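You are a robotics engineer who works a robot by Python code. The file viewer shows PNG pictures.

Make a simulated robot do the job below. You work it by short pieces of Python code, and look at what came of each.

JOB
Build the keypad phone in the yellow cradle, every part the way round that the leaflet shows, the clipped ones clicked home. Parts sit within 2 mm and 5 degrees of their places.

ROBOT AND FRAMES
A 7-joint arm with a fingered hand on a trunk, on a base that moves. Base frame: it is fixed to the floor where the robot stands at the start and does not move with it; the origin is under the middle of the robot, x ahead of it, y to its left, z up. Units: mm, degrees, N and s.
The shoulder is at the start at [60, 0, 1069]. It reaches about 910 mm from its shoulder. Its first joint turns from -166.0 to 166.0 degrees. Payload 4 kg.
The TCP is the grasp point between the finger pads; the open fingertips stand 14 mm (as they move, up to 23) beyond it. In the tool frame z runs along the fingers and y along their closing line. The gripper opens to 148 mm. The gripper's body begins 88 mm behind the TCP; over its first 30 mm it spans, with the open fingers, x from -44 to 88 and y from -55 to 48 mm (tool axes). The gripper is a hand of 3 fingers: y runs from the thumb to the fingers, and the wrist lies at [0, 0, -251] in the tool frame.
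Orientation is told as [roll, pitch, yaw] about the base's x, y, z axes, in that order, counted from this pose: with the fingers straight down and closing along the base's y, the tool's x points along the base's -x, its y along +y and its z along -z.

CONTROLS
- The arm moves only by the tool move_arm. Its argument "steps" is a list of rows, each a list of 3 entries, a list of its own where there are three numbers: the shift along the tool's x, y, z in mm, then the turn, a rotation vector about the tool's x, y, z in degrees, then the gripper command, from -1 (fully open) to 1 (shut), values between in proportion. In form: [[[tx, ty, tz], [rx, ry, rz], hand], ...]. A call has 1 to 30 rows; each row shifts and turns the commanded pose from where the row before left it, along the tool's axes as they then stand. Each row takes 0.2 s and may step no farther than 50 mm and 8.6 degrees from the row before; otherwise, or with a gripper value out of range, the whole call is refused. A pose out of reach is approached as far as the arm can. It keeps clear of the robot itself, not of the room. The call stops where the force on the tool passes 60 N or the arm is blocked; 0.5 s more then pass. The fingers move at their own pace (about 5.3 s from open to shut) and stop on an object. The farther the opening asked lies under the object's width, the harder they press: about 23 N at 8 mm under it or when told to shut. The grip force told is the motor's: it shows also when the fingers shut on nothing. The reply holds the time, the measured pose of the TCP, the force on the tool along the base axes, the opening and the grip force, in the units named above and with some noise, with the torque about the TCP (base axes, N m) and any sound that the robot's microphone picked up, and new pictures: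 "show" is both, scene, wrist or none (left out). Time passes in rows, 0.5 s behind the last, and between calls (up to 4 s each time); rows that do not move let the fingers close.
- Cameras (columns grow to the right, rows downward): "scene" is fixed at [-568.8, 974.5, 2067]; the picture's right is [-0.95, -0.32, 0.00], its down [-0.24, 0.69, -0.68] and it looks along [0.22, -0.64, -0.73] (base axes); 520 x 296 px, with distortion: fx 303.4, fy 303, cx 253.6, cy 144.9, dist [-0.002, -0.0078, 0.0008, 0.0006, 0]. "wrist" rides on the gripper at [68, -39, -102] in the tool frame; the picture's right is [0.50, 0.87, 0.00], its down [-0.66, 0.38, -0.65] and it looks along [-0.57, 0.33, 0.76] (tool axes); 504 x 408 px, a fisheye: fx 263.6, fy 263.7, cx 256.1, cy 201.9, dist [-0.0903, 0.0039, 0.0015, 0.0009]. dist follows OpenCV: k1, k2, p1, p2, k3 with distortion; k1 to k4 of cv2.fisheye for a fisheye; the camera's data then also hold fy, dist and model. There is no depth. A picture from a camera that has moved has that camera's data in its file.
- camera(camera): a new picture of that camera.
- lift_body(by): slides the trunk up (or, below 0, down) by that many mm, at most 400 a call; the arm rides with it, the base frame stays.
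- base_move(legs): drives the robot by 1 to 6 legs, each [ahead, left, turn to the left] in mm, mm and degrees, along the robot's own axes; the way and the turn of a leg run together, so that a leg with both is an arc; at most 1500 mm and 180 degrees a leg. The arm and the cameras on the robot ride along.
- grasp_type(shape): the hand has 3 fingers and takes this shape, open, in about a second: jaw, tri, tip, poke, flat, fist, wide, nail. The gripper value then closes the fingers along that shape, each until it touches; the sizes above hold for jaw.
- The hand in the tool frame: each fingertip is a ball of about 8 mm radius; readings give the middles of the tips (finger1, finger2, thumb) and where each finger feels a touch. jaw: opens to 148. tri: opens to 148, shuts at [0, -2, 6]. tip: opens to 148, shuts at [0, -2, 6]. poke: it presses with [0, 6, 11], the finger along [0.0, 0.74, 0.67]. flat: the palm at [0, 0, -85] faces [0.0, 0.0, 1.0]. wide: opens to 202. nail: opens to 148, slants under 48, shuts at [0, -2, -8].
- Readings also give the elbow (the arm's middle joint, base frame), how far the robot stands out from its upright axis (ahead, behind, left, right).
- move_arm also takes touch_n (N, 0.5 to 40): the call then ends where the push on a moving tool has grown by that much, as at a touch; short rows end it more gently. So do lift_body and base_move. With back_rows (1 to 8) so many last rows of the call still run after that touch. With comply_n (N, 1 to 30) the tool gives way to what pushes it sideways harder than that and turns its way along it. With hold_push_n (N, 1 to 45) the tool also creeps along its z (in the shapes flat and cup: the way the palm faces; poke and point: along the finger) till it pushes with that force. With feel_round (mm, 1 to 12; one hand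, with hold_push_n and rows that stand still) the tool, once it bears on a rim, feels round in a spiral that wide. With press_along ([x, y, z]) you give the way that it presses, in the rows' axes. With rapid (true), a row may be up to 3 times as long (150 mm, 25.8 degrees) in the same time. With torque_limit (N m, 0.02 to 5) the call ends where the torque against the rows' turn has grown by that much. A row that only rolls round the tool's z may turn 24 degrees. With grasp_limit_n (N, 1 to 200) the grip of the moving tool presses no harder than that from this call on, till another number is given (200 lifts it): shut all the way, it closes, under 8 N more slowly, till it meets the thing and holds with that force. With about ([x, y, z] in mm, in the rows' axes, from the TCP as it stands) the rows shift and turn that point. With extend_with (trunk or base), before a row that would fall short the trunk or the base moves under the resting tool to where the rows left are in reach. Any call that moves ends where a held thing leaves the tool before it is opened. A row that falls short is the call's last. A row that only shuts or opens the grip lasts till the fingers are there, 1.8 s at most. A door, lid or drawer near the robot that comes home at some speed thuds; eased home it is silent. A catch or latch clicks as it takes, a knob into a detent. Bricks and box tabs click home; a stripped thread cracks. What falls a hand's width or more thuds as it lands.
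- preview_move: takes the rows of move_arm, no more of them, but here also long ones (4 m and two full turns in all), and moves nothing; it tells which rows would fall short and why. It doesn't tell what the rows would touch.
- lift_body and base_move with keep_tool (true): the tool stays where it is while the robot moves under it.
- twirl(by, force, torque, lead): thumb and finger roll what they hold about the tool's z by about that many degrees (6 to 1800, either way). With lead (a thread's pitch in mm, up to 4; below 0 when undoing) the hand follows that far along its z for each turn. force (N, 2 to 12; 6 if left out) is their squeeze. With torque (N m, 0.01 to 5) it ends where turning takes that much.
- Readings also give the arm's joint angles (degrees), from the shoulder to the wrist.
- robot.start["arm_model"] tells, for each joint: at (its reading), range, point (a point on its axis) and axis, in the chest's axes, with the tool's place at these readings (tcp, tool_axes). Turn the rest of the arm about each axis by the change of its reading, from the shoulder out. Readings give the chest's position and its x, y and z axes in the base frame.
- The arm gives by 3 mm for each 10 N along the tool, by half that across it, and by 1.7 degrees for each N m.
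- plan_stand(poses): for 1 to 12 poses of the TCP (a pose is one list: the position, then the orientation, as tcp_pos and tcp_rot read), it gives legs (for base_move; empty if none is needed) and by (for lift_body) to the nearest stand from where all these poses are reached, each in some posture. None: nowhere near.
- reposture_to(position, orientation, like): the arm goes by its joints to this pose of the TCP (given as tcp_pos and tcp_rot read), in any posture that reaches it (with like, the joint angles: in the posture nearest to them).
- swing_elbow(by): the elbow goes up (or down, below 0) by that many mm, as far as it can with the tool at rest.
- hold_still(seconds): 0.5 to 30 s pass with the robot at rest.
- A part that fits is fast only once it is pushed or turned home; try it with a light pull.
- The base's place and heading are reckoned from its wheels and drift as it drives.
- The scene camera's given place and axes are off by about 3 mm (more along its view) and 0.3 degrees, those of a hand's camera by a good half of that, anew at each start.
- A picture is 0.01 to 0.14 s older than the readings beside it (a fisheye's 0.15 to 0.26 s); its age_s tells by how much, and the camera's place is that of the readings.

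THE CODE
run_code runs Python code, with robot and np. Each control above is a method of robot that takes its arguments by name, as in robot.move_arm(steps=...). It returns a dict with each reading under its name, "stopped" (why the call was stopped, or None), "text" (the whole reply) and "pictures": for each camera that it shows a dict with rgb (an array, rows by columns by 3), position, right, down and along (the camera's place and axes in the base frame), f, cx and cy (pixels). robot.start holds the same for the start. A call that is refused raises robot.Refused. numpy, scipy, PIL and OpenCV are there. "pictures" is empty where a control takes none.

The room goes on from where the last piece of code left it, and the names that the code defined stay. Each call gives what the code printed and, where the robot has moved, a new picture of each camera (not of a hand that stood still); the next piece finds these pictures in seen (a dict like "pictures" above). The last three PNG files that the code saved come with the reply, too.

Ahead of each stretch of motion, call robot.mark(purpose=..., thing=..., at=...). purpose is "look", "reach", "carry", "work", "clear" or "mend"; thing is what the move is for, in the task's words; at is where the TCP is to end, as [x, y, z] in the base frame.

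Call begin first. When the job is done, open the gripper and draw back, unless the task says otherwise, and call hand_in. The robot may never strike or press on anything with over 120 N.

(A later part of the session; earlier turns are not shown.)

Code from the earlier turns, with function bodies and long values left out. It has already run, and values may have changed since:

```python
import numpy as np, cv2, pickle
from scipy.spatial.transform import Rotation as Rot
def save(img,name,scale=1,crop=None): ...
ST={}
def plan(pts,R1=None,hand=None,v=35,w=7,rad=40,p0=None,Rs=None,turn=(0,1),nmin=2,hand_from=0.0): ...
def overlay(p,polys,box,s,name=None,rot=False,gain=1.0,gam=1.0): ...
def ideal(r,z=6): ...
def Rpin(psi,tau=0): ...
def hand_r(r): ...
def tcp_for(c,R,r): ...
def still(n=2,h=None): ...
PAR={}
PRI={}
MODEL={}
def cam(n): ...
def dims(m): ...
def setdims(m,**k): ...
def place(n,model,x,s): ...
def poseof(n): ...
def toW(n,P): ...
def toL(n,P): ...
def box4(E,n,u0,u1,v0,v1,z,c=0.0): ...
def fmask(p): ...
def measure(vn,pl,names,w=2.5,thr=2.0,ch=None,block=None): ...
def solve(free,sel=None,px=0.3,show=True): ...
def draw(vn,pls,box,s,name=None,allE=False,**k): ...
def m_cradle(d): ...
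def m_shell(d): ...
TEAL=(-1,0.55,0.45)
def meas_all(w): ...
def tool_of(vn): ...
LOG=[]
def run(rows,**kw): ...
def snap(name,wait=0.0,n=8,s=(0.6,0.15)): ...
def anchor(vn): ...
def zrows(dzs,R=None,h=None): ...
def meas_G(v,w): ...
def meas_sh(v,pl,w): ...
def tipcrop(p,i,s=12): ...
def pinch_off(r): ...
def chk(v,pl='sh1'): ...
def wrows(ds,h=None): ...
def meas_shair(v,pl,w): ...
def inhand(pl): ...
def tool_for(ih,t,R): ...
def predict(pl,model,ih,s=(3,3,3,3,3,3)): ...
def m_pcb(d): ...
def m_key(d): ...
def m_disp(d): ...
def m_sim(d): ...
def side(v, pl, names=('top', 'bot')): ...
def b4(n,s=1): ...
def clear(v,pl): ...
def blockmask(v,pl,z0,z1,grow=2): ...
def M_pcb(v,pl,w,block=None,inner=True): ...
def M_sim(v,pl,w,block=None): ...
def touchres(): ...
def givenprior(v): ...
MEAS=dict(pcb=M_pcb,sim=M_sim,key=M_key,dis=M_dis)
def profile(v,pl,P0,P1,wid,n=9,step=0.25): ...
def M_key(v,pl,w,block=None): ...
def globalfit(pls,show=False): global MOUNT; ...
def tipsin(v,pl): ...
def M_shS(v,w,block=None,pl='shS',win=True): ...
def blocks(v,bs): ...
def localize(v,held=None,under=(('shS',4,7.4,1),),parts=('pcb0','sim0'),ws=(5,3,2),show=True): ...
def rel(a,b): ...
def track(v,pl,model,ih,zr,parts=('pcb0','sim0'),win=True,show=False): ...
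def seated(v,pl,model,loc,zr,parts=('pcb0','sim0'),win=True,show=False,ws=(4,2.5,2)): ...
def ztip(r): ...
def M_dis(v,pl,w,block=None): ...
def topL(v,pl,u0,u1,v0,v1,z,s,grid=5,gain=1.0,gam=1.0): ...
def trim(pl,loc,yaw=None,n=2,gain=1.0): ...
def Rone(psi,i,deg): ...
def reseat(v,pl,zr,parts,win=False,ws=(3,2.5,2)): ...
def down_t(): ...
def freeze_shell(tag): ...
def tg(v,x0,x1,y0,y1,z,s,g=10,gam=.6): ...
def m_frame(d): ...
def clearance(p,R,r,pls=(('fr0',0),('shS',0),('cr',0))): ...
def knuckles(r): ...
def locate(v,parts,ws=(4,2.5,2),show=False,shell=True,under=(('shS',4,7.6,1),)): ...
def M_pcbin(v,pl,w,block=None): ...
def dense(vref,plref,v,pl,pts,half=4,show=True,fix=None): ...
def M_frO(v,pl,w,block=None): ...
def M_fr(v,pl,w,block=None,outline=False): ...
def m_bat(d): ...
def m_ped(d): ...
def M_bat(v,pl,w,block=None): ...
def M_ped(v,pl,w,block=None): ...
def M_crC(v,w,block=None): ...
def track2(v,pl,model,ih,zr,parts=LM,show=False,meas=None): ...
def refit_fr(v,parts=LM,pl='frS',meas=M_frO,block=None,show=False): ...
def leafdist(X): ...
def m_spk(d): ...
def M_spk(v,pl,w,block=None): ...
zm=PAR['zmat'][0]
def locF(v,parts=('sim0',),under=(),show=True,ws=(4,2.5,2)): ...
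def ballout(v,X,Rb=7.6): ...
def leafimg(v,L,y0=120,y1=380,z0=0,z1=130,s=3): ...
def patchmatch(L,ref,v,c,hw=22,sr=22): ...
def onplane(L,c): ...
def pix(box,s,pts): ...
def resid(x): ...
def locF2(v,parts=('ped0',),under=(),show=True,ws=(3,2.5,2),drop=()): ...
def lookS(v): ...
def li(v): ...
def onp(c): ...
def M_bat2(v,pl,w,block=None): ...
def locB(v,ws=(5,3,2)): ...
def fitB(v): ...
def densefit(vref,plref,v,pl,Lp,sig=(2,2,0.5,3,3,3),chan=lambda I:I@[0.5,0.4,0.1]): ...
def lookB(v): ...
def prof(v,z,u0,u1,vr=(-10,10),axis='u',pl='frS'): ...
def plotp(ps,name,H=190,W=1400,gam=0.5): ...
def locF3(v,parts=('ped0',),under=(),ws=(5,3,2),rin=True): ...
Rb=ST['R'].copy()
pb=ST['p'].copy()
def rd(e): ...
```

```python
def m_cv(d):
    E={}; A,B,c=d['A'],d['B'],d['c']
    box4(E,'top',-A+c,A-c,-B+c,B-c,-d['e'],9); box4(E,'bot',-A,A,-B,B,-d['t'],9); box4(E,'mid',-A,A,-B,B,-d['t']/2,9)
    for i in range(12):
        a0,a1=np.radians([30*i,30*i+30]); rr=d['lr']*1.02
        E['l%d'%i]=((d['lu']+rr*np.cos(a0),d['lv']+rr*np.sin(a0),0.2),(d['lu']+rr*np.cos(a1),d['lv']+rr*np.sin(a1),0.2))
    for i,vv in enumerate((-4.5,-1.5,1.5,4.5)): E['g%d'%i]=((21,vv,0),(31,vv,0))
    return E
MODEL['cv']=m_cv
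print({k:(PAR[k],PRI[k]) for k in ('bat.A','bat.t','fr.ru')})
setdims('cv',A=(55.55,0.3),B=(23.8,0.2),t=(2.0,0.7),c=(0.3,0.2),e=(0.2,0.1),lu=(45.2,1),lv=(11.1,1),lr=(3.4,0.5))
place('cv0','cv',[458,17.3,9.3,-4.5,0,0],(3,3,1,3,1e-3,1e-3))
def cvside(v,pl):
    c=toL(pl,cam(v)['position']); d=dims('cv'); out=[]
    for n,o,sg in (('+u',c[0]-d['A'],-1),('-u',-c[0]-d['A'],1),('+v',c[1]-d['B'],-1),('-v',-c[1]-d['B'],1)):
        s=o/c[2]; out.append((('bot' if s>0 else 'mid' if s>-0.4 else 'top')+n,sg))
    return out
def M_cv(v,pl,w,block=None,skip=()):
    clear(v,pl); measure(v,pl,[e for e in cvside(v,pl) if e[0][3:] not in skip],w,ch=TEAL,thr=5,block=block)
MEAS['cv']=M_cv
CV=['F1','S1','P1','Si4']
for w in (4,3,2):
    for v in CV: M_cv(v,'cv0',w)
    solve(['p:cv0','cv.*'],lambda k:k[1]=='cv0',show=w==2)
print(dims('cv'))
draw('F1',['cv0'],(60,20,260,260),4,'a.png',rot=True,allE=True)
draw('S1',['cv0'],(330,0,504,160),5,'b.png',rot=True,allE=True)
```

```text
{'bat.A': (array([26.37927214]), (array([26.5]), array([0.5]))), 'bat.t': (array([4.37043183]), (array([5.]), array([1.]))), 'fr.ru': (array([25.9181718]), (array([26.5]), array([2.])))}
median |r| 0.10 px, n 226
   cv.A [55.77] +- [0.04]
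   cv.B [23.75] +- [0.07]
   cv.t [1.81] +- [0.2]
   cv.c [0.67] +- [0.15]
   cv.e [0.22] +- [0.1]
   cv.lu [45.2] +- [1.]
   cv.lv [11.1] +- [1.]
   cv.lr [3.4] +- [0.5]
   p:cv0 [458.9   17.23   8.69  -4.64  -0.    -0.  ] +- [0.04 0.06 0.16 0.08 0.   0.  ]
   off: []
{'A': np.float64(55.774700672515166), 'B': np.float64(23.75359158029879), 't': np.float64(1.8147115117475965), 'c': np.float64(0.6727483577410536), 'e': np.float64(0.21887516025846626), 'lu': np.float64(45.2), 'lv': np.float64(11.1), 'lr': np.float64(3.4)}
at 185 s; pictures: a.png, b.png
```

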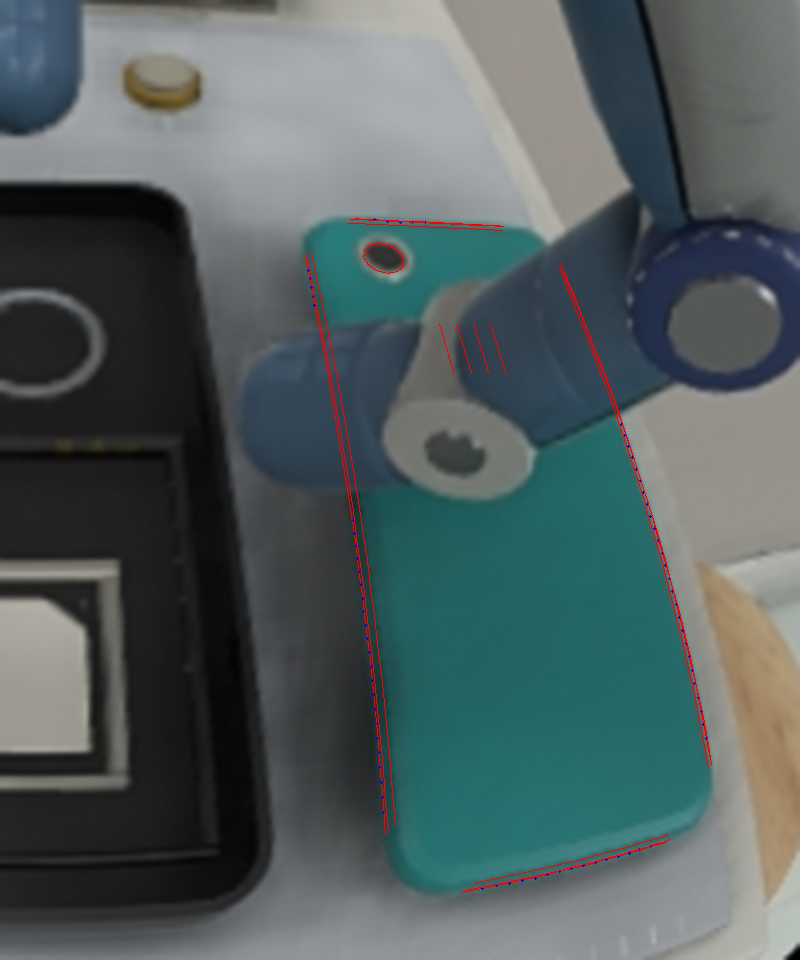

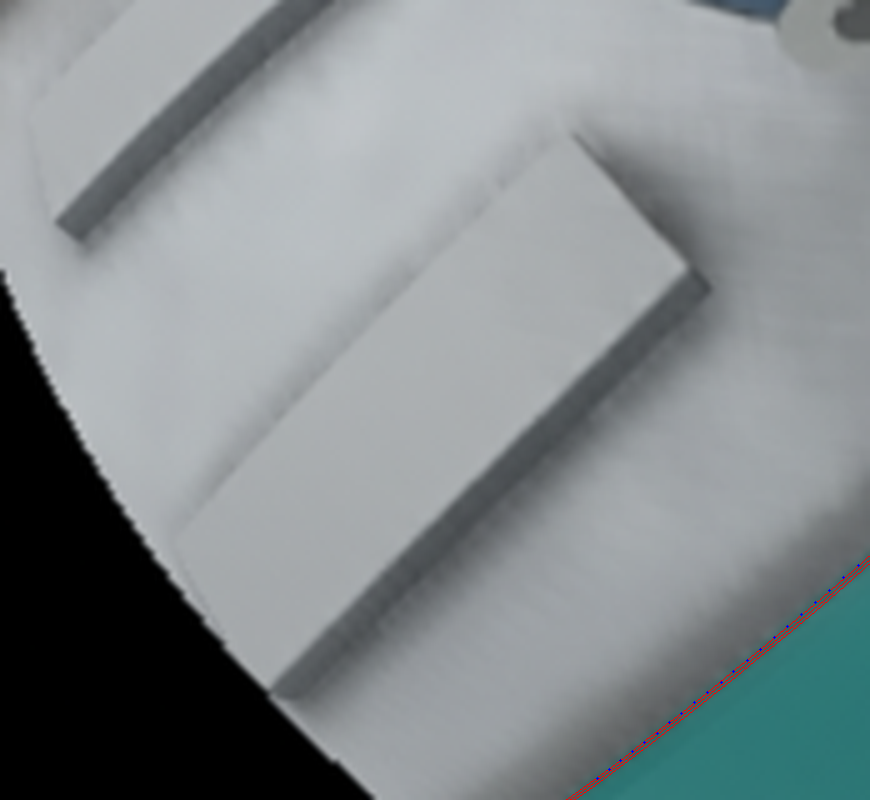

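```python
Rc=Rpin(-4.64,9); rC=35.5
pc=tcp_for(toW('cv0',[0.3,0,4.0]),Rc,rC)
robot.mark(purpose='reach',thing='back cover',at=pc.round(1).tolist())
rows=plan([ST['p']+[0,0,14],pc+[0,12,26],pc+[0,0,9]],Rc,hand=hand_r(rC),v=28,rad=14,hand_from=0.1,turn=(0.15,0.9))
p=ST['p'].copy(); R=ST['R'].copy()
for t,w,h in rows:
    p=p+R@np.array(t); R=R@Rot.from_rotvec(w,degrees=True).as_matrix()
    print(toL('frS',p+R@ideal(34,-5)[0]).round(1),round(h,2))
run(rows+still(2,rows[-1][2]))
snap('V1',s=(1.5,0.3))
draw('V1',['cv0','ped0','cr'],(0,0,504,300),3,'b.png',rot=True,gam=0.8,allE=True)
```

```text
[-21.    1.7  17.2] 0.32
[-19.9 -10.1  25. ] 0.26
[-17.3 -37.6  24.4] 0.26
[-14.8 -65.   24. ] 0.26
[-12.2 -92.5  23.6] 0.26
[  -9.6 -120.    23.2] 0.26
[  -7.1 -147.5   22.8] 0.26
[  -4.6 -174.8   20.9] 0.26
[  -3.7 -186.8    9.9] 0.26
[  -3.5 -190.     5.4] 0.26
stopped=None; time_s=187.9; tcp_pos=[474.2, 13.0, 823.2]; tcp_rot=[4.8, -8.3, -35.1]; wrist_force=[0.0, -0.1, -0.5]; mean force=[0.47, -0.13, 0.18]; wrist_torque=[-0.01, -0.03, 0.01]; width=54.1; grip_force=0.0; shape=nail; fingertips=[[31.1, 17.6, -3.7], [-31.4, 18.2, -3.9], [0.3, -34.9, -3.9]]; joint angles=[7.0, 40.7, -32.0, 109.8, 47.4, 34.2, -126.2]; joints allow a turn about the tool's z of=[310.0, -140.0]
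est [477.19  15.75 825.75] [  4.53  -7.79 -34.95] reading-est [-2.99 -2.75 -2.55]
given-est cam [-2.61 -3.31 -2.01]
at 188 s; pictures: scene, wrist, b.png
```

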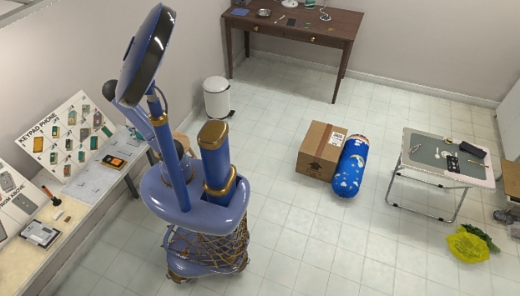

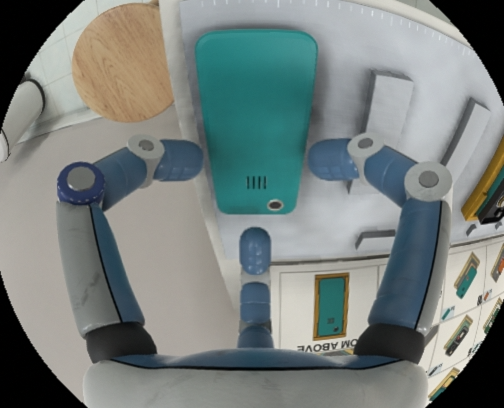

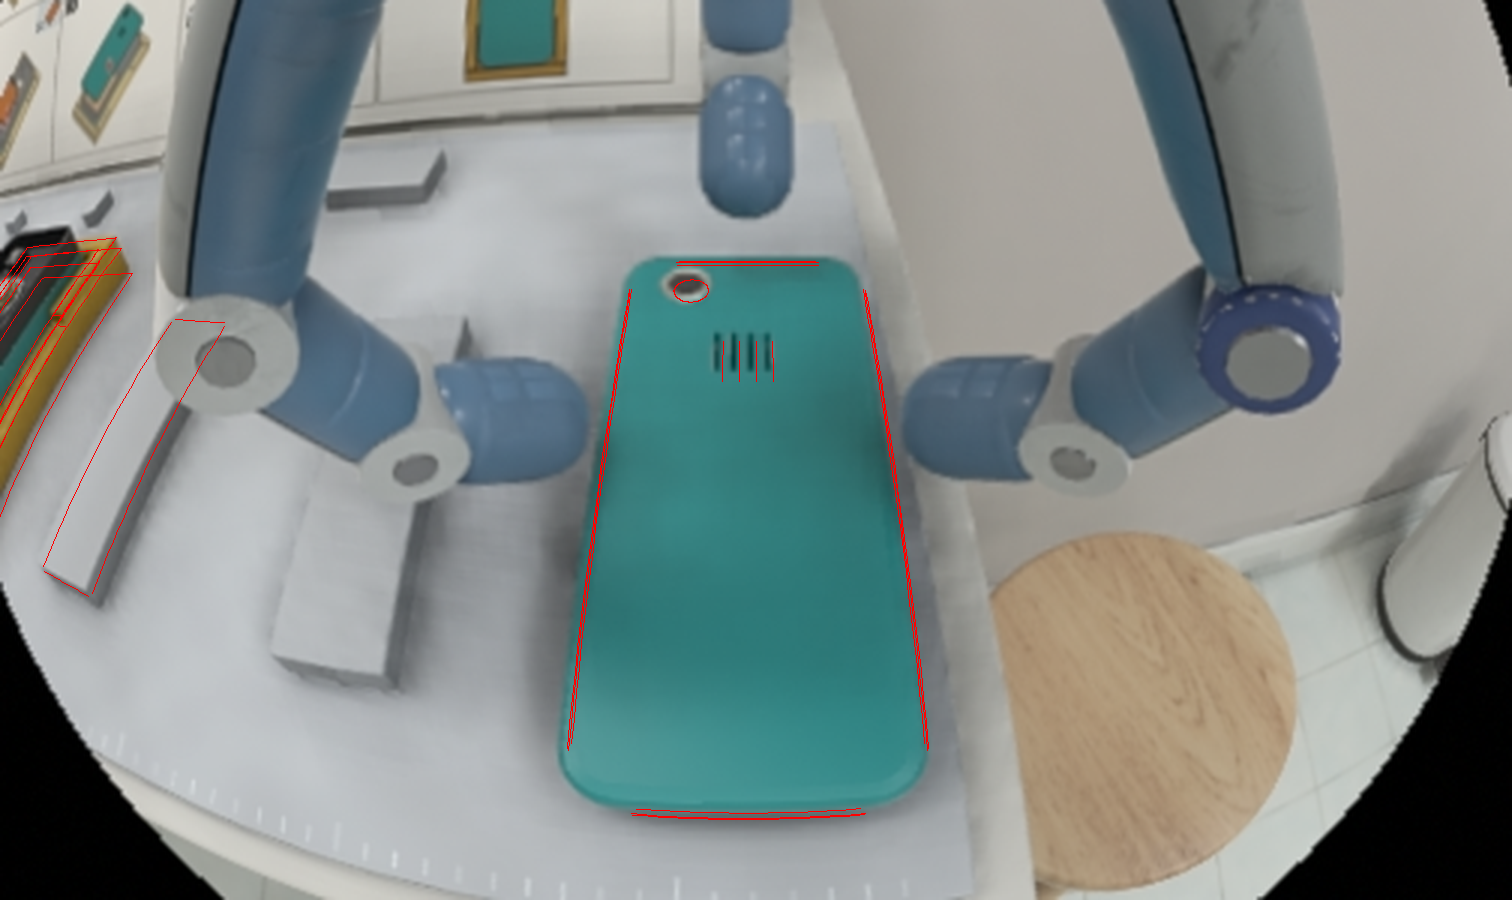

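```python
def locV(v,ws=(5,3,2)):
    for w in ws:
        M_cv(v,'cv0',w); M_ped(v,'ped0',w)
        solve(['v:'+v],lambda k:k[0]==v and k[1] in('cv0','ped0'),show=w==2,px=0.3 if w<4 else 1.0)
    anchor(v); tipsin(v,'cv0'); print(toL('cv0',ST['p']).round(2))
locV('V1')
for v in CV+['V1']:
    M_cv(v,'cv0',2)
    if v in('F1','S1','V1'): measure(v,'cv0',[('l%d'%i,1) for i in range(12)],2,thr=5)
solve(['p:cv0','cv.*','v:V1'],lambda k:k[1]=='cv0' or k[:2]==('V1','ped0')); anchor('V1'); tipsin('V1','cv0')
draw('V1',['cv0','ped0'],(150,10,360,240),5,'b.png',rot=True,gam=0.8)
overlay(cam('V1'),[],(190,15,325,75),10,'a.png',rot=True,gam=0.8)
```

```text
median |r| 0.11 px, n 171
   v:V1 [-0.7  -2.56 -0.07 -0.58 -0.09  0.12] +- [0.15 0.27 0.09 0.1  0.06 0.05]
   off: []
anchor shift [-0.89 -0.82 -0.97] [-0.01 -0.58 -0.15]
tips [[-0.9, 30.0, 12.2], [52.7, -0.9, 21.4], [-0.7, -30.9, 12.4]] touch []
[17.52 -0.89 11.55]
median |r| 0.12 px, n 433
   cv.A [55.77] +- [0.04]
   cv.B [23.79] +- [0.04]
   cv.t [2.15] +- [0.13]
   cv.c [0.93] +- [0.12]
   cv.e [0.34] +- [0.08]
   cv.lu [44.99] +- [0.11]
   cv.lv [10.89] +- [0.09]
   cv.lr [3.34] +- [0.08]
   p:cv0 [458.88  17.16   8.98  -4.61  -0.     0.  ] +- [0.04 0.05 0.09 0.06 0.   0.  ]
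   v:V1 [-0.73 -2.23 -0.1  -0.44 -0.12  0.11] +- [0.19 0.35 0.12 0.13 0.07 0.06]
   off: [(('S1', 'cv0', 'l1'), 2, 0.35), (('S1', 'cv0', 'l2'), 2, 0.87), (('S1', 'cv0', 'l3'), 2, 0.6), (('V1', 'cv0', 'l2'), 2, -0.42), (('V1', 'cv0', 'l5'), 2, 2.18), (('V1', 'cv0', 'l6'), 2, 1.98)]
anchor shift [-0.04 -0.08  0.04] [-0.01  0.15 -0.01]
tips [[-0.9, 29.9, 12.0], [52.7, -1.0, 21.1], [-0.7, -30.9, 12.2]] touch []
at 188 s; pictures: b.png, a.png
```

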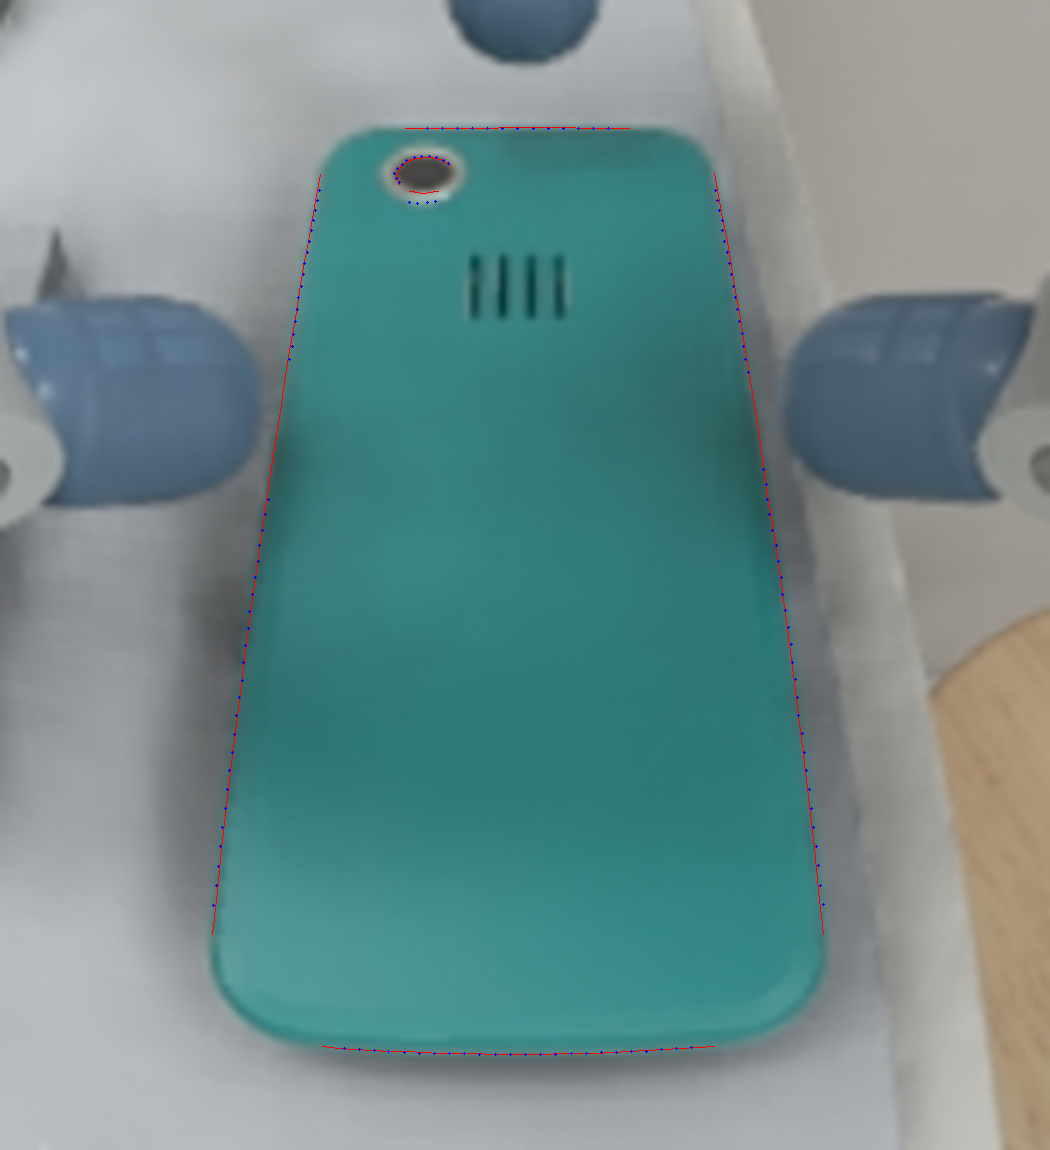

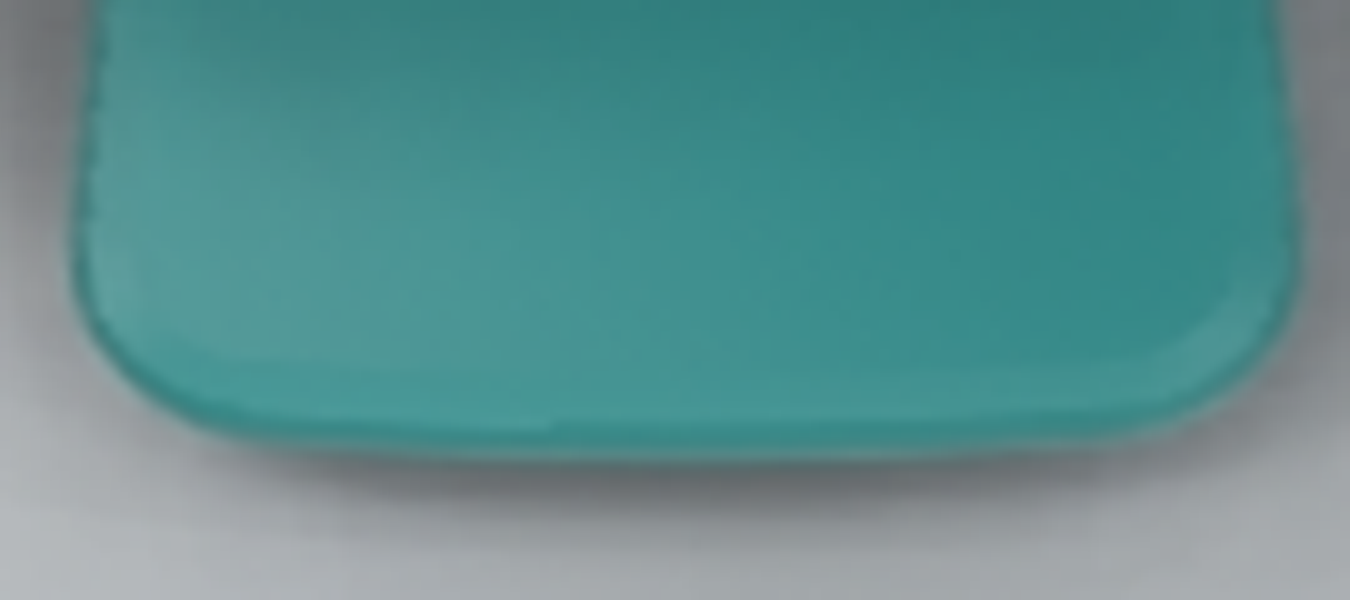

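```python
Rcv=poseof('cv0')[1]
d=Rcv@np.array([1.0,0.5,-7.9])
run(plan([ST['p']+d],Rpin(-4.6,9),v=2.5,nmin=4)+still(2),touch_n=2.0)
snap('V2',s=(1.0,0.3)); locV('V2',ws=(4,3,2))
draw('V2',['cv0','ped0'],(150,10,360,240),5,'b.png',rot=True,gam=0.8)
```

```text
stopped=None; time_s=189.7; tcp_pos=[474.3, 13.9, 816.9]; tcp_rot=[4.4, -8.1, -35.1]; wrist_force=[-0.4, 0.1, 0.8]; mean force=[-0.02, -0.09, 0.29]; wrist_torque=[0.01, 0.01, 0.01]; width=54.1; grip_force=0.1; shape=nail; fingertips=[[31.1, 17.6, -3.7], [-31.4, 18.2, -3.9], [0.3, -34.9, -3.9]]; joint angles=[6.9, 41.5, -31.7, 109.7, 47.5, 33.6, -125.9]; joints allow a turn about the tool's z of=[310.0, -140.0]
est [477.29  15.26 816.91] [  4.53  -7.79 -34.91] reading-est [-2.99 -1.36 -0.01]
given-est cam [-2.61  0.24  1.33]
median |r| 0.12 px, n 163
   v:V2 [ 1.39 -0.27 -1.41 -0.2  -0.25 -0.03] +- [0.14 0.23 0.08 0.09 0.06 0.05]
   off: []
anchor shift [-0.87  0.9   1.03] [-0.2  -0.19 -0.18]
tips [[-0.8, 31.3, 5.1], [52.8, 0.4, 14.1], [-0.6, -29.6, 5.5]] touch []
[17.56  0.42  4.42]
at 190 s; pictures: scene, wrist, b.png
```

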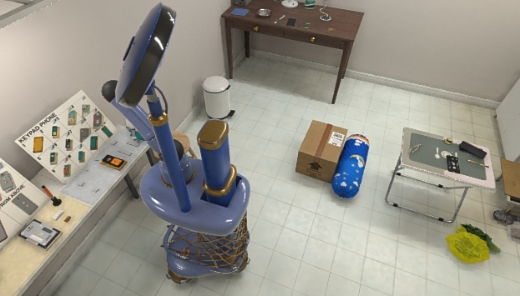

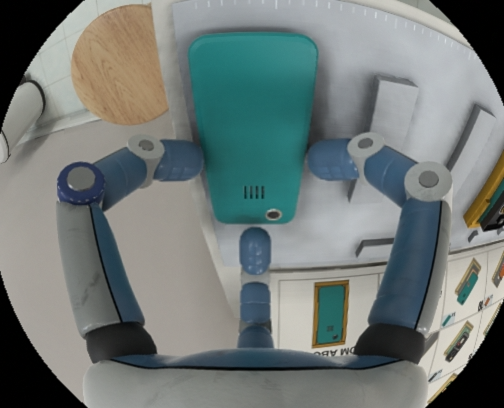

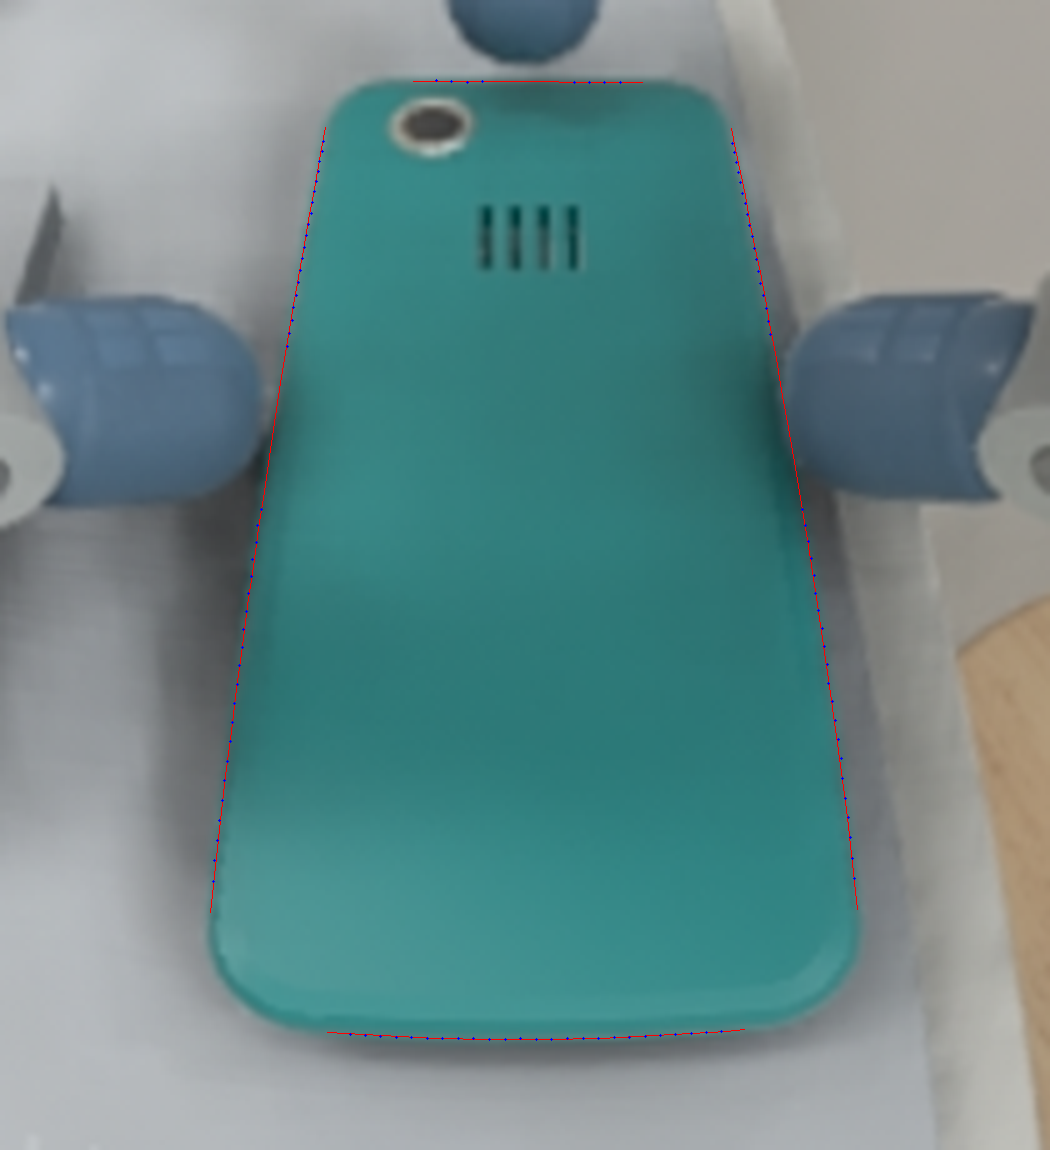

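```python
d=Rcv@np.array([0.8,-0.65,-1.0])
run(wrows([d*0.6,d*0.4])+still(2))
snap('V3',s=(1.0,0.2)); locV('V3',ws=(3,2))
draw('V3',['cv0','ped0'],(150,10,360,240),5,'b.png',rot=True,gam=0.8)
```

```text
stopped=None; time_s=190.6; tcp_pos=[475.8, 13.5, 814.6]; tcp_rot=[4.4, -8.1, -35.1]; wrist_force=[-0.1, 0.6, -0.5]; mean force=[0.05, 0.05, -0.12]; wrist_torque=[0.04, 0.0, 0.01]; width=54.1; grip_force=0.1; shape=nail; fingertips=[[31.1, 17.6, -3.7], [-31.4, 18.2, -3.9], [0.3, -34.9, -3.9]]; joint angles=[7.0, 41.8, -31.5, 109.3, 47.5, 33.7, -125.8]; joints allow a turn about the tool's z of=[310.0, -140.0]
est [477.16  15.46 816.94] [  4.47  -8.05 -35.08] reading-est [-1.36 -1.96 -2.34]
given-est cam [-1.92 -2.54 -0.18]
median |r| 0.17 px, n 159
   v:V3 [ 0.11 -0.52  0.17 -0.12 -0.06  0.21] +- [0.13 0.22 0.09 0.1  0.06 0.05]
   off: [(('V3', 'cv0', 'top+u'), 6, -0.45)]
anchor shift [-0.02 -0.01 -0.31] [ 0.11 -0.13 -0.18]
tips [[0.0, 30.7, 3.8], [53.5, -0.4, 12.8], [0.1, -30.2, 4.1]] touch []
[18.34 -0.24  3.11]
at 191 s; pictures: scene, wrist, b.png
```

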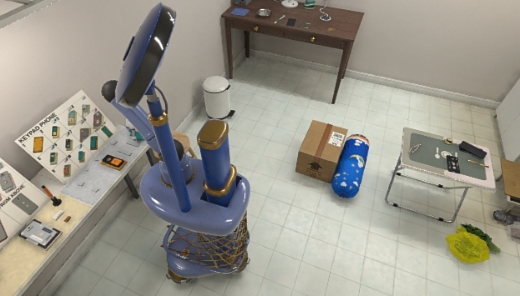

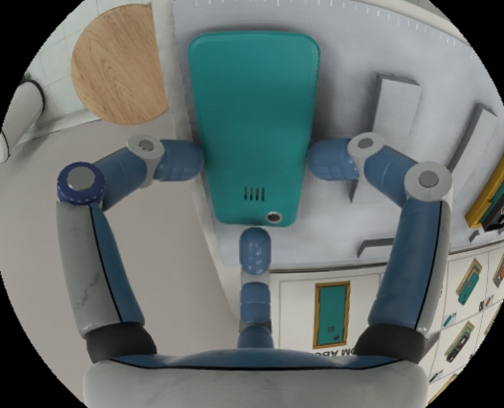

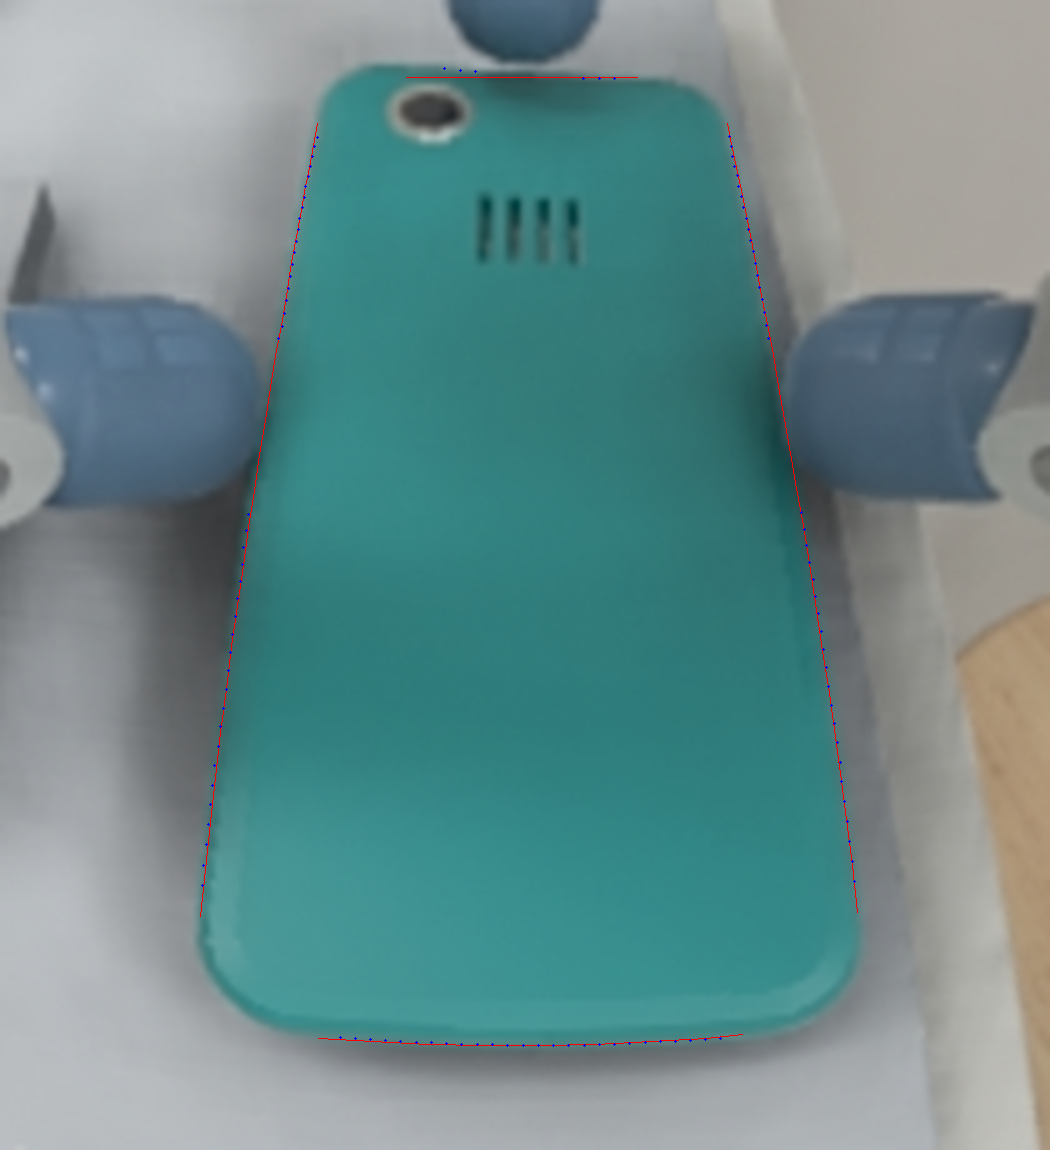

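```python
MODEL['ped2']=MODEL['ped']; setdims('ped2',A=(44,4),B=(12,2)); place('pedF','ped2',[462.46,81.9,7.0,-1.5,0,0],(2,2,0.5,2,1e-3,1e-3))
for w in (6,4,2):
    for v in ('V1','V2','S1','B1'): clear(v,'pedF'); measure(v,'pedF',b4('top'),w,thr=4)
    solve(['p:pedF','ped2.*'],lambda k:k[1]=='pedF',show=w==2)
def locV2(v,ws=(3,2)):
    for w in ws:
        M_ped(v,'ped0',w); M_ped(v,'pedF',w)
        solve(['v:'+v],lambda k:k[0]==v and k[1] in('pedF','ped0'),show=w==2)
    anchor(v)
def M_cvL(v,pl,w,block=None,skip=()):
    M_cv(v,pl,w,block,skip); measure(v,pl,[('l%d'%i,1) for i in (0,1,2,3,8,9,10,11)],min(w,2),thr=5,block=block)
for v in ('V2','V3'):
    locV2(v); tipsin(v,'cv0')
    place('cvH','cv',PAR['p:cv0'].copy(),(2,2,1,3,3,5))
    for w in (3,2,2): M_cvL(v,'cvH',w); solve(['p:cvH'],lambda k:k[:2]==(v,'cvH'),show=False)
    rel('cvH','cv0'); tipsin(v,'cvH')
draw('V3',['cvH','ped0','pedF'],(150,10,504,240),4,'b.png',rot=True,gam=0.8)
```

```text
median |r| 0.11 px, n 196
   ped2.A [40.5] +- [1.78]
   ped2.B [10.86] +- [0.03]
   p:pedF [463.62  82.25   5.81  -1.56  -0.    -0.  ] +- [1.78 0.09 0.16 0.07 0.   0.  ]
   off: []
median |r| 0.10 px, n 89
   v:V2 [ 1.29  0.08 -0.89  0.04 -0.09 -0.04] +- [0.18 0.4  0.54 0.18 0.17 0.12]
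   off: []
anchor shift [-0.45  0.95  0.85] [0.01 0.37 0.32]
tips [[-0.7, 31.5, 4.7], [53.1, 0.7, 13.5], [-0.3, -29.4, 5.1]] touch []
cvH in cv0 [ 0.21  0.15 -0.24] yaw,pitch,roll [0.28 0.26 1.14]
tips [[-0.7, 31.4, 4.4], [52.8, 0.6, 13.9], [-0.7, -29.4, 5.9]] touch []
median |r| 0.08 px, n 84
   v:V3 [ 0.14  0.57  0.03  0.01 -0.13 -0.07] +- [0.16 0.36 0.44 0.14 0.14 0.11]
   off: []
anchor shift [ 0.83 -1.13 -0.14] [-0.25 -0.21 -0.19]
tips [[0.4, 30.5, 4.4], [53.9, -0.4, 13.5], [0.5, -30.4, 5.0]] touch []
cvH in cv0 [ 0.27 -0.8   1.45] yaw,pitch,roll [0.2  0.15 4.92]
tips [[0.2, 31.4, 0.3], [53.6, 1.3, 12.1], [0.1, -29.2, 6.1]] touch []
at 191 s; pictures: b.png
```

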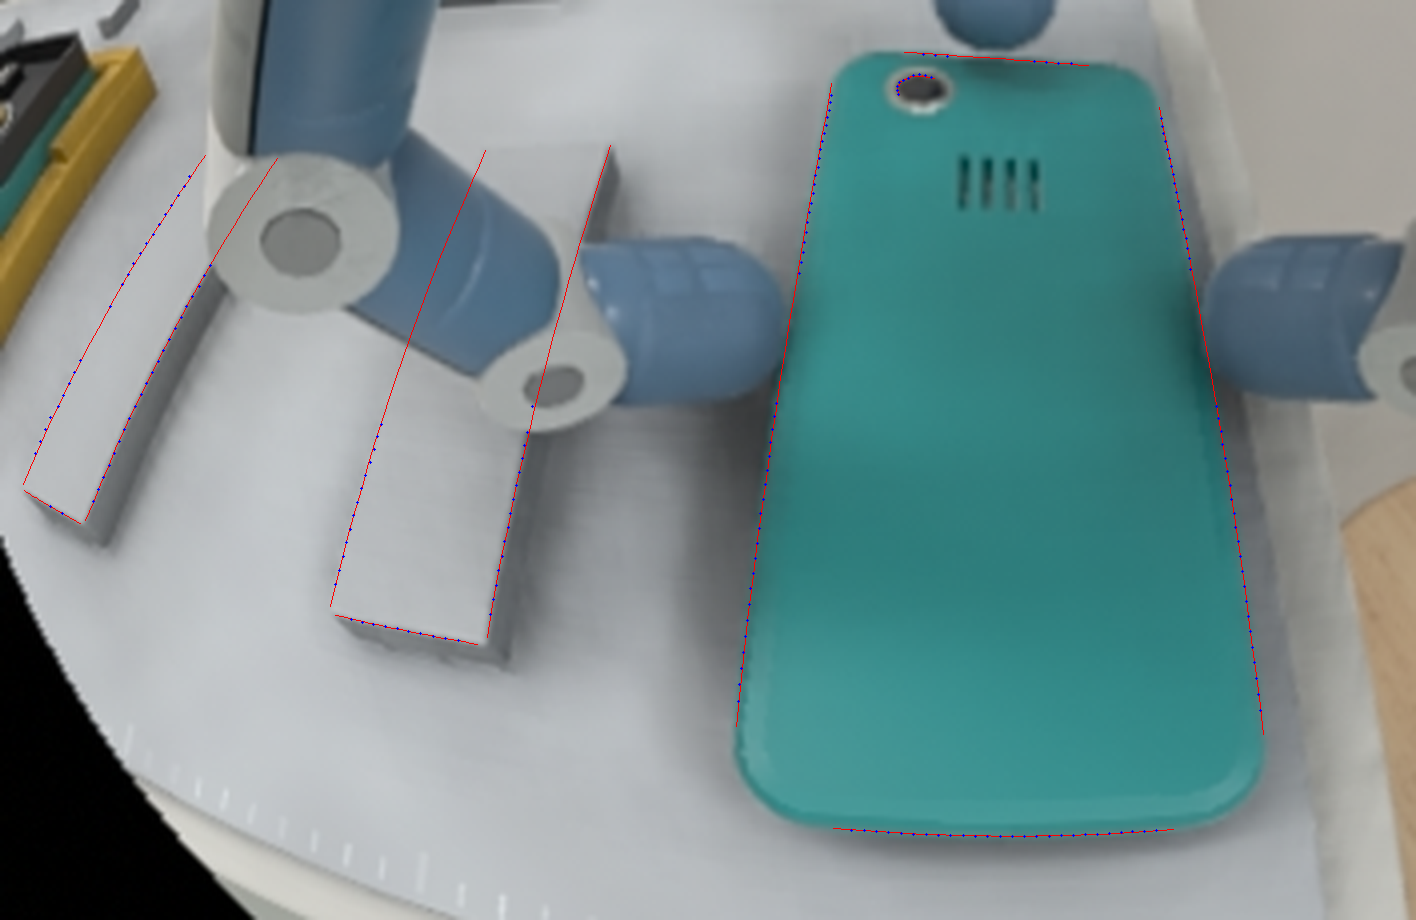

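```python
run(wrows([Rcv@np.array([0,-0.3,0.9]),Rcv@np.array([0,-0.7,0])])+still(2))
def lookV(v):
    locV2(v); tipsin(v,'cv0')
    place('cvH','cv',PAR['p:cv0'].copy(),(2,2,1,3,3,5))
    for w in (4,3,2): M_cvL(v,'cvH',w); solve(['p:cvH'],lambda k:k[:2]==(v,'cvH'),show=False)
    rel('cvH','cv0'); tipsin(v,'cvH')
    draw(v,['cvH','ped0','pedF'],(150,10,430,240),4,'b.png',rot=True,gam=0.8)
snap('V4',s=(0.6,0.15)); lookV('V4')
```

```text
stopped=None; time_s=191.5; tcp_pos=[475.2, 12.0, 816.4]; tcp_rot=[4.4, -8.1, -35.1]; wrist_force=[0.6, 0.2, -0.2]; mean force=[-0.06, -0.16, 0.18]; wrist_torque=[-0.02, -0.03, 0.0]; width=54.1; grip_force=0.1; shape=nail; fingertips=[[31.1, 17.6, -3.7], [-31.4, 18.2, -3.9], [0.3, -34.9, -3.9]]; joint angles=[7.0, 41.7, -31.7, 109.1, 47.3, 33.9, -125.7]; joints allow a turn about the tool's z of=[310.0, -140.0]
est [477.44  14.28 818.24] [  4.35  -8.11 -35.11] reading-est [-2.24 -2.28 -1.84]
given-est cam [-0.74 -2.46  0.  ]
median |r| 0.09 px, n 88
   v:V4 [ 0.13  0.51  0.1  -0.04 -0.05 -0.02] +- [0.14 0.29 0.33 0.11 0.1  0.09]
   off: []
anchor shift [ 0.46 -0.01  0.39] [-0.05 -0.03 -0.03]
tips [[0.8, 29.5, 5.7], [54.4, -1.4, 14.8], [1.0, -31.3, 6.3]] touch []
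cvH in cv0 [ 0.26 -0.64  0.7 ] yaw,pitch,roll [ 0.12 -0.03  0.67]
tips [[0.6, 30.2, 4.6], [54.1, -0.7, 14.1], [0.6, -30.6, 6.0]] touch []
at 192 s; pictures: scene, wrist, b.png
```

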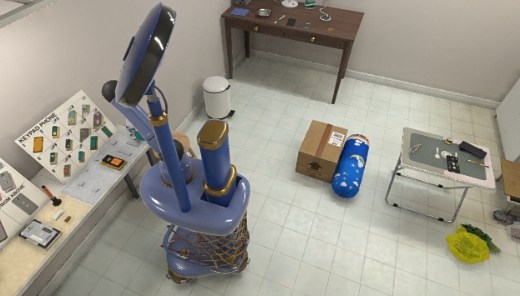

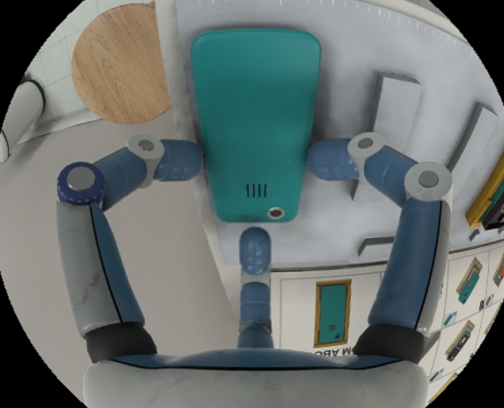

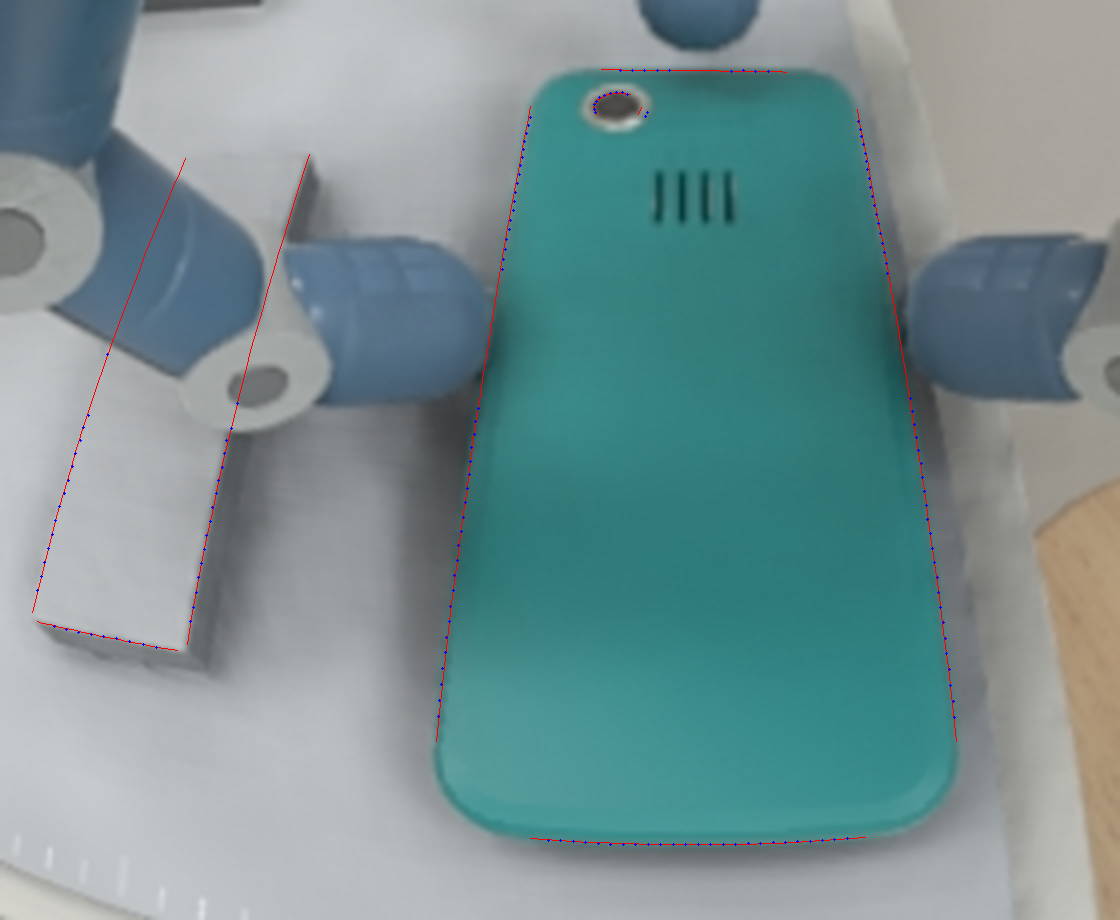

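```python
run(still(6,hand_r(29.0)),grasp_limit_n=4.5)
snap('V5',s=(0.6,0.15)); lookV('V5')
```

```text
stopped=None; time_s=193.4; tcp_pos=[475.3, 12.0, 816.4]; tcp_rot=[4.4, -8.1, -35.1]; wrist_force=[-0.6, 0.2, 0.2]; mean force=[0.09, 0.12, 0.18]; wrist_torque=[0.03, -0.04, 0.0]; width=47.5; grip_force=4.5; shape=nail; fingertips=[[27.8, 19.4, -7.1], [-23.4, 12.4, -9.8], [-0.4, -33.9, -6.6]]; touch=[[26.3, 13.4, 1.1], None, [5.3, -28.6, 2.1]]; joint angles=[7.0, 41.7, -31.7, 109.1, 47.3, 33.9, -125.7]; joints allow a turn about the tool's z of=[310.0, -140.0]
est [477.9   14.27 818.63] [  4.33  -8.17 -35.13] reading-est [-2.6  -2.27 -2.23]
given-est cam [-1.06 -2.56 -0.42]
median |r| 0.09 px, n 89
   v:V5 [ 0.11  0.05 -0.06  0.01 -0.03 -0.03] +- [0.14 0.29 0.33 0.11 0.1  0.09]
   off: []
anchor shift [-0.02  0.04  0.06] [-0.04  0.01 -0.  ]
tips [[4.0, 29.5, 9.7], [43.7, -2.3, 19.1], [1.6, -30.8, 9.2]] touch [[3.6, 23.5, 1.3], None, [0.8, -23.4, 0.2]]
cvH in cv0 [1.15 0.35 0.64] yaw,pitch,roll [-1.17  2.5   2.55]
tips [[1.8, 29.6, 7.8], [41.8, -0.9, 20.4], [0.7, -30.7, 10.0]] touch [[1.9, 23.2, -0.2], None, [0.1, -23.7, 0.7]]
at 193 s; pictures: scene, wrist, b.png
```

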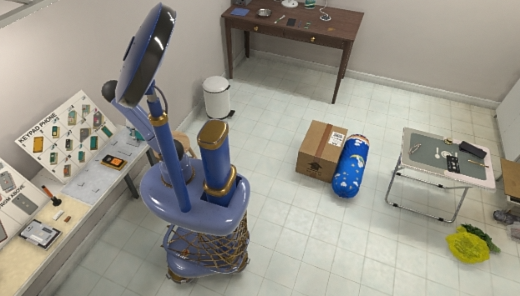

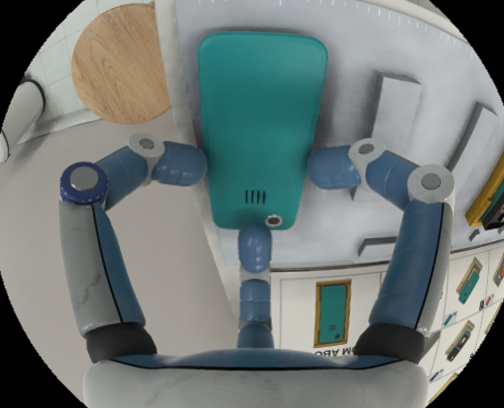

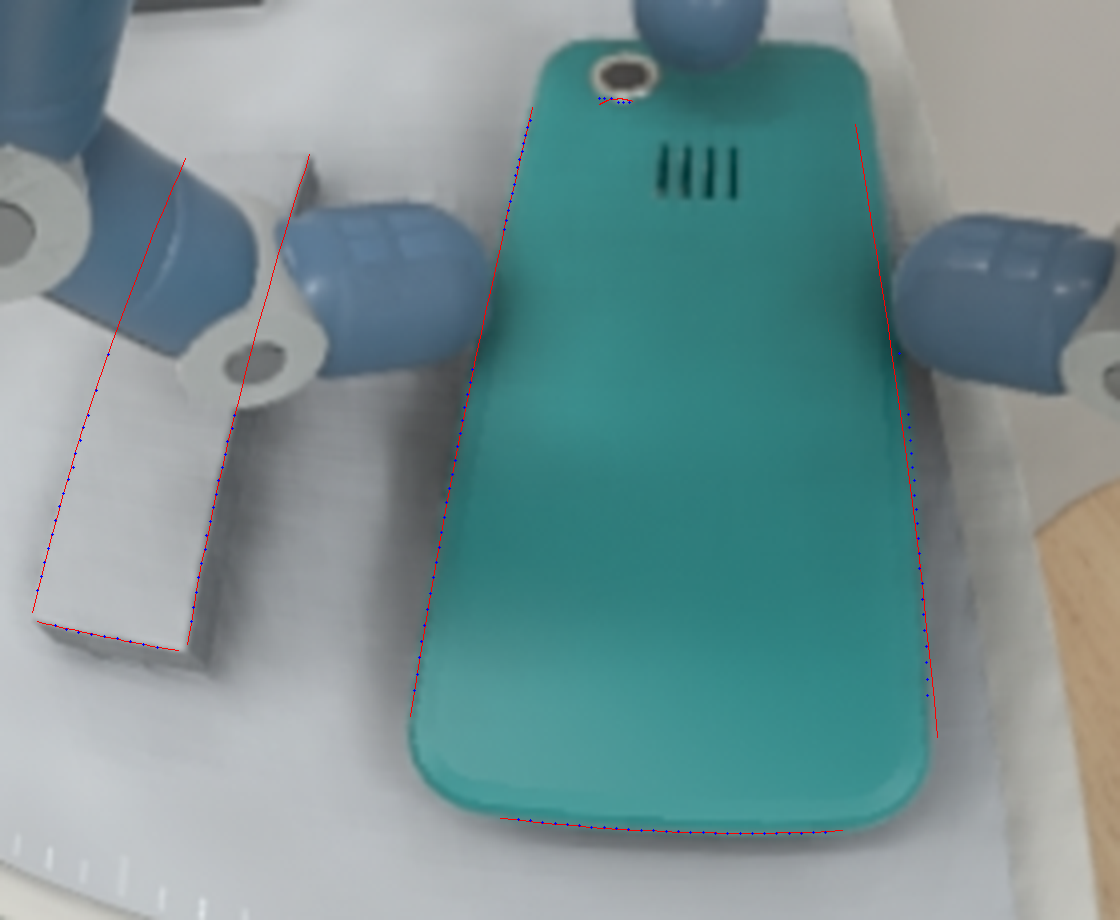

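```python
t=toW('cv0',[1.5,0,2.5]); place('cvH','cv',np.r_[t-[0,0,zm],PAR['p:cv0'][3]-2.0,-2,0.5],(3,3,2,3,4,4))
for w in (5,4,3,2): M_cvL('V5','cvH',w); solve(['p:cvH'],lambda k:k[:2]==('V5','cvH'),show=w==2)
rel('cvH','cv0'); tipsin('V5','cvH'); ihV=inhand('cvH'); print(ihV[0])
draw('V5',['cvH','ped0','pedF'],(150,10,430,240),4,'b.png',rot=True,gam=0.8)
```

```text
median |r| 0.09 px, n 118
   p:cvH [460.34  17.19  12.11  -6.93  -2.53  -0.56] +- [0.06 0.11 0.15 0.08 0.16 0.95]
   off: []
cvH in cv0 [1.45 0.14 3.13] yaw,pitch,roll [-2.31 -2.53 -0.56]
tips [[1.6, 29.3, 6.8], [43.0, -0.9, 14.1], [1.7, -30.9, 5.7]] touch [[1.1, 23.4, -1.6], None, [0.1, -23.5, -3.1]]
[16.1298464  -7.69048864 -0.82987373]
at 193 s; pictures: b.png
```

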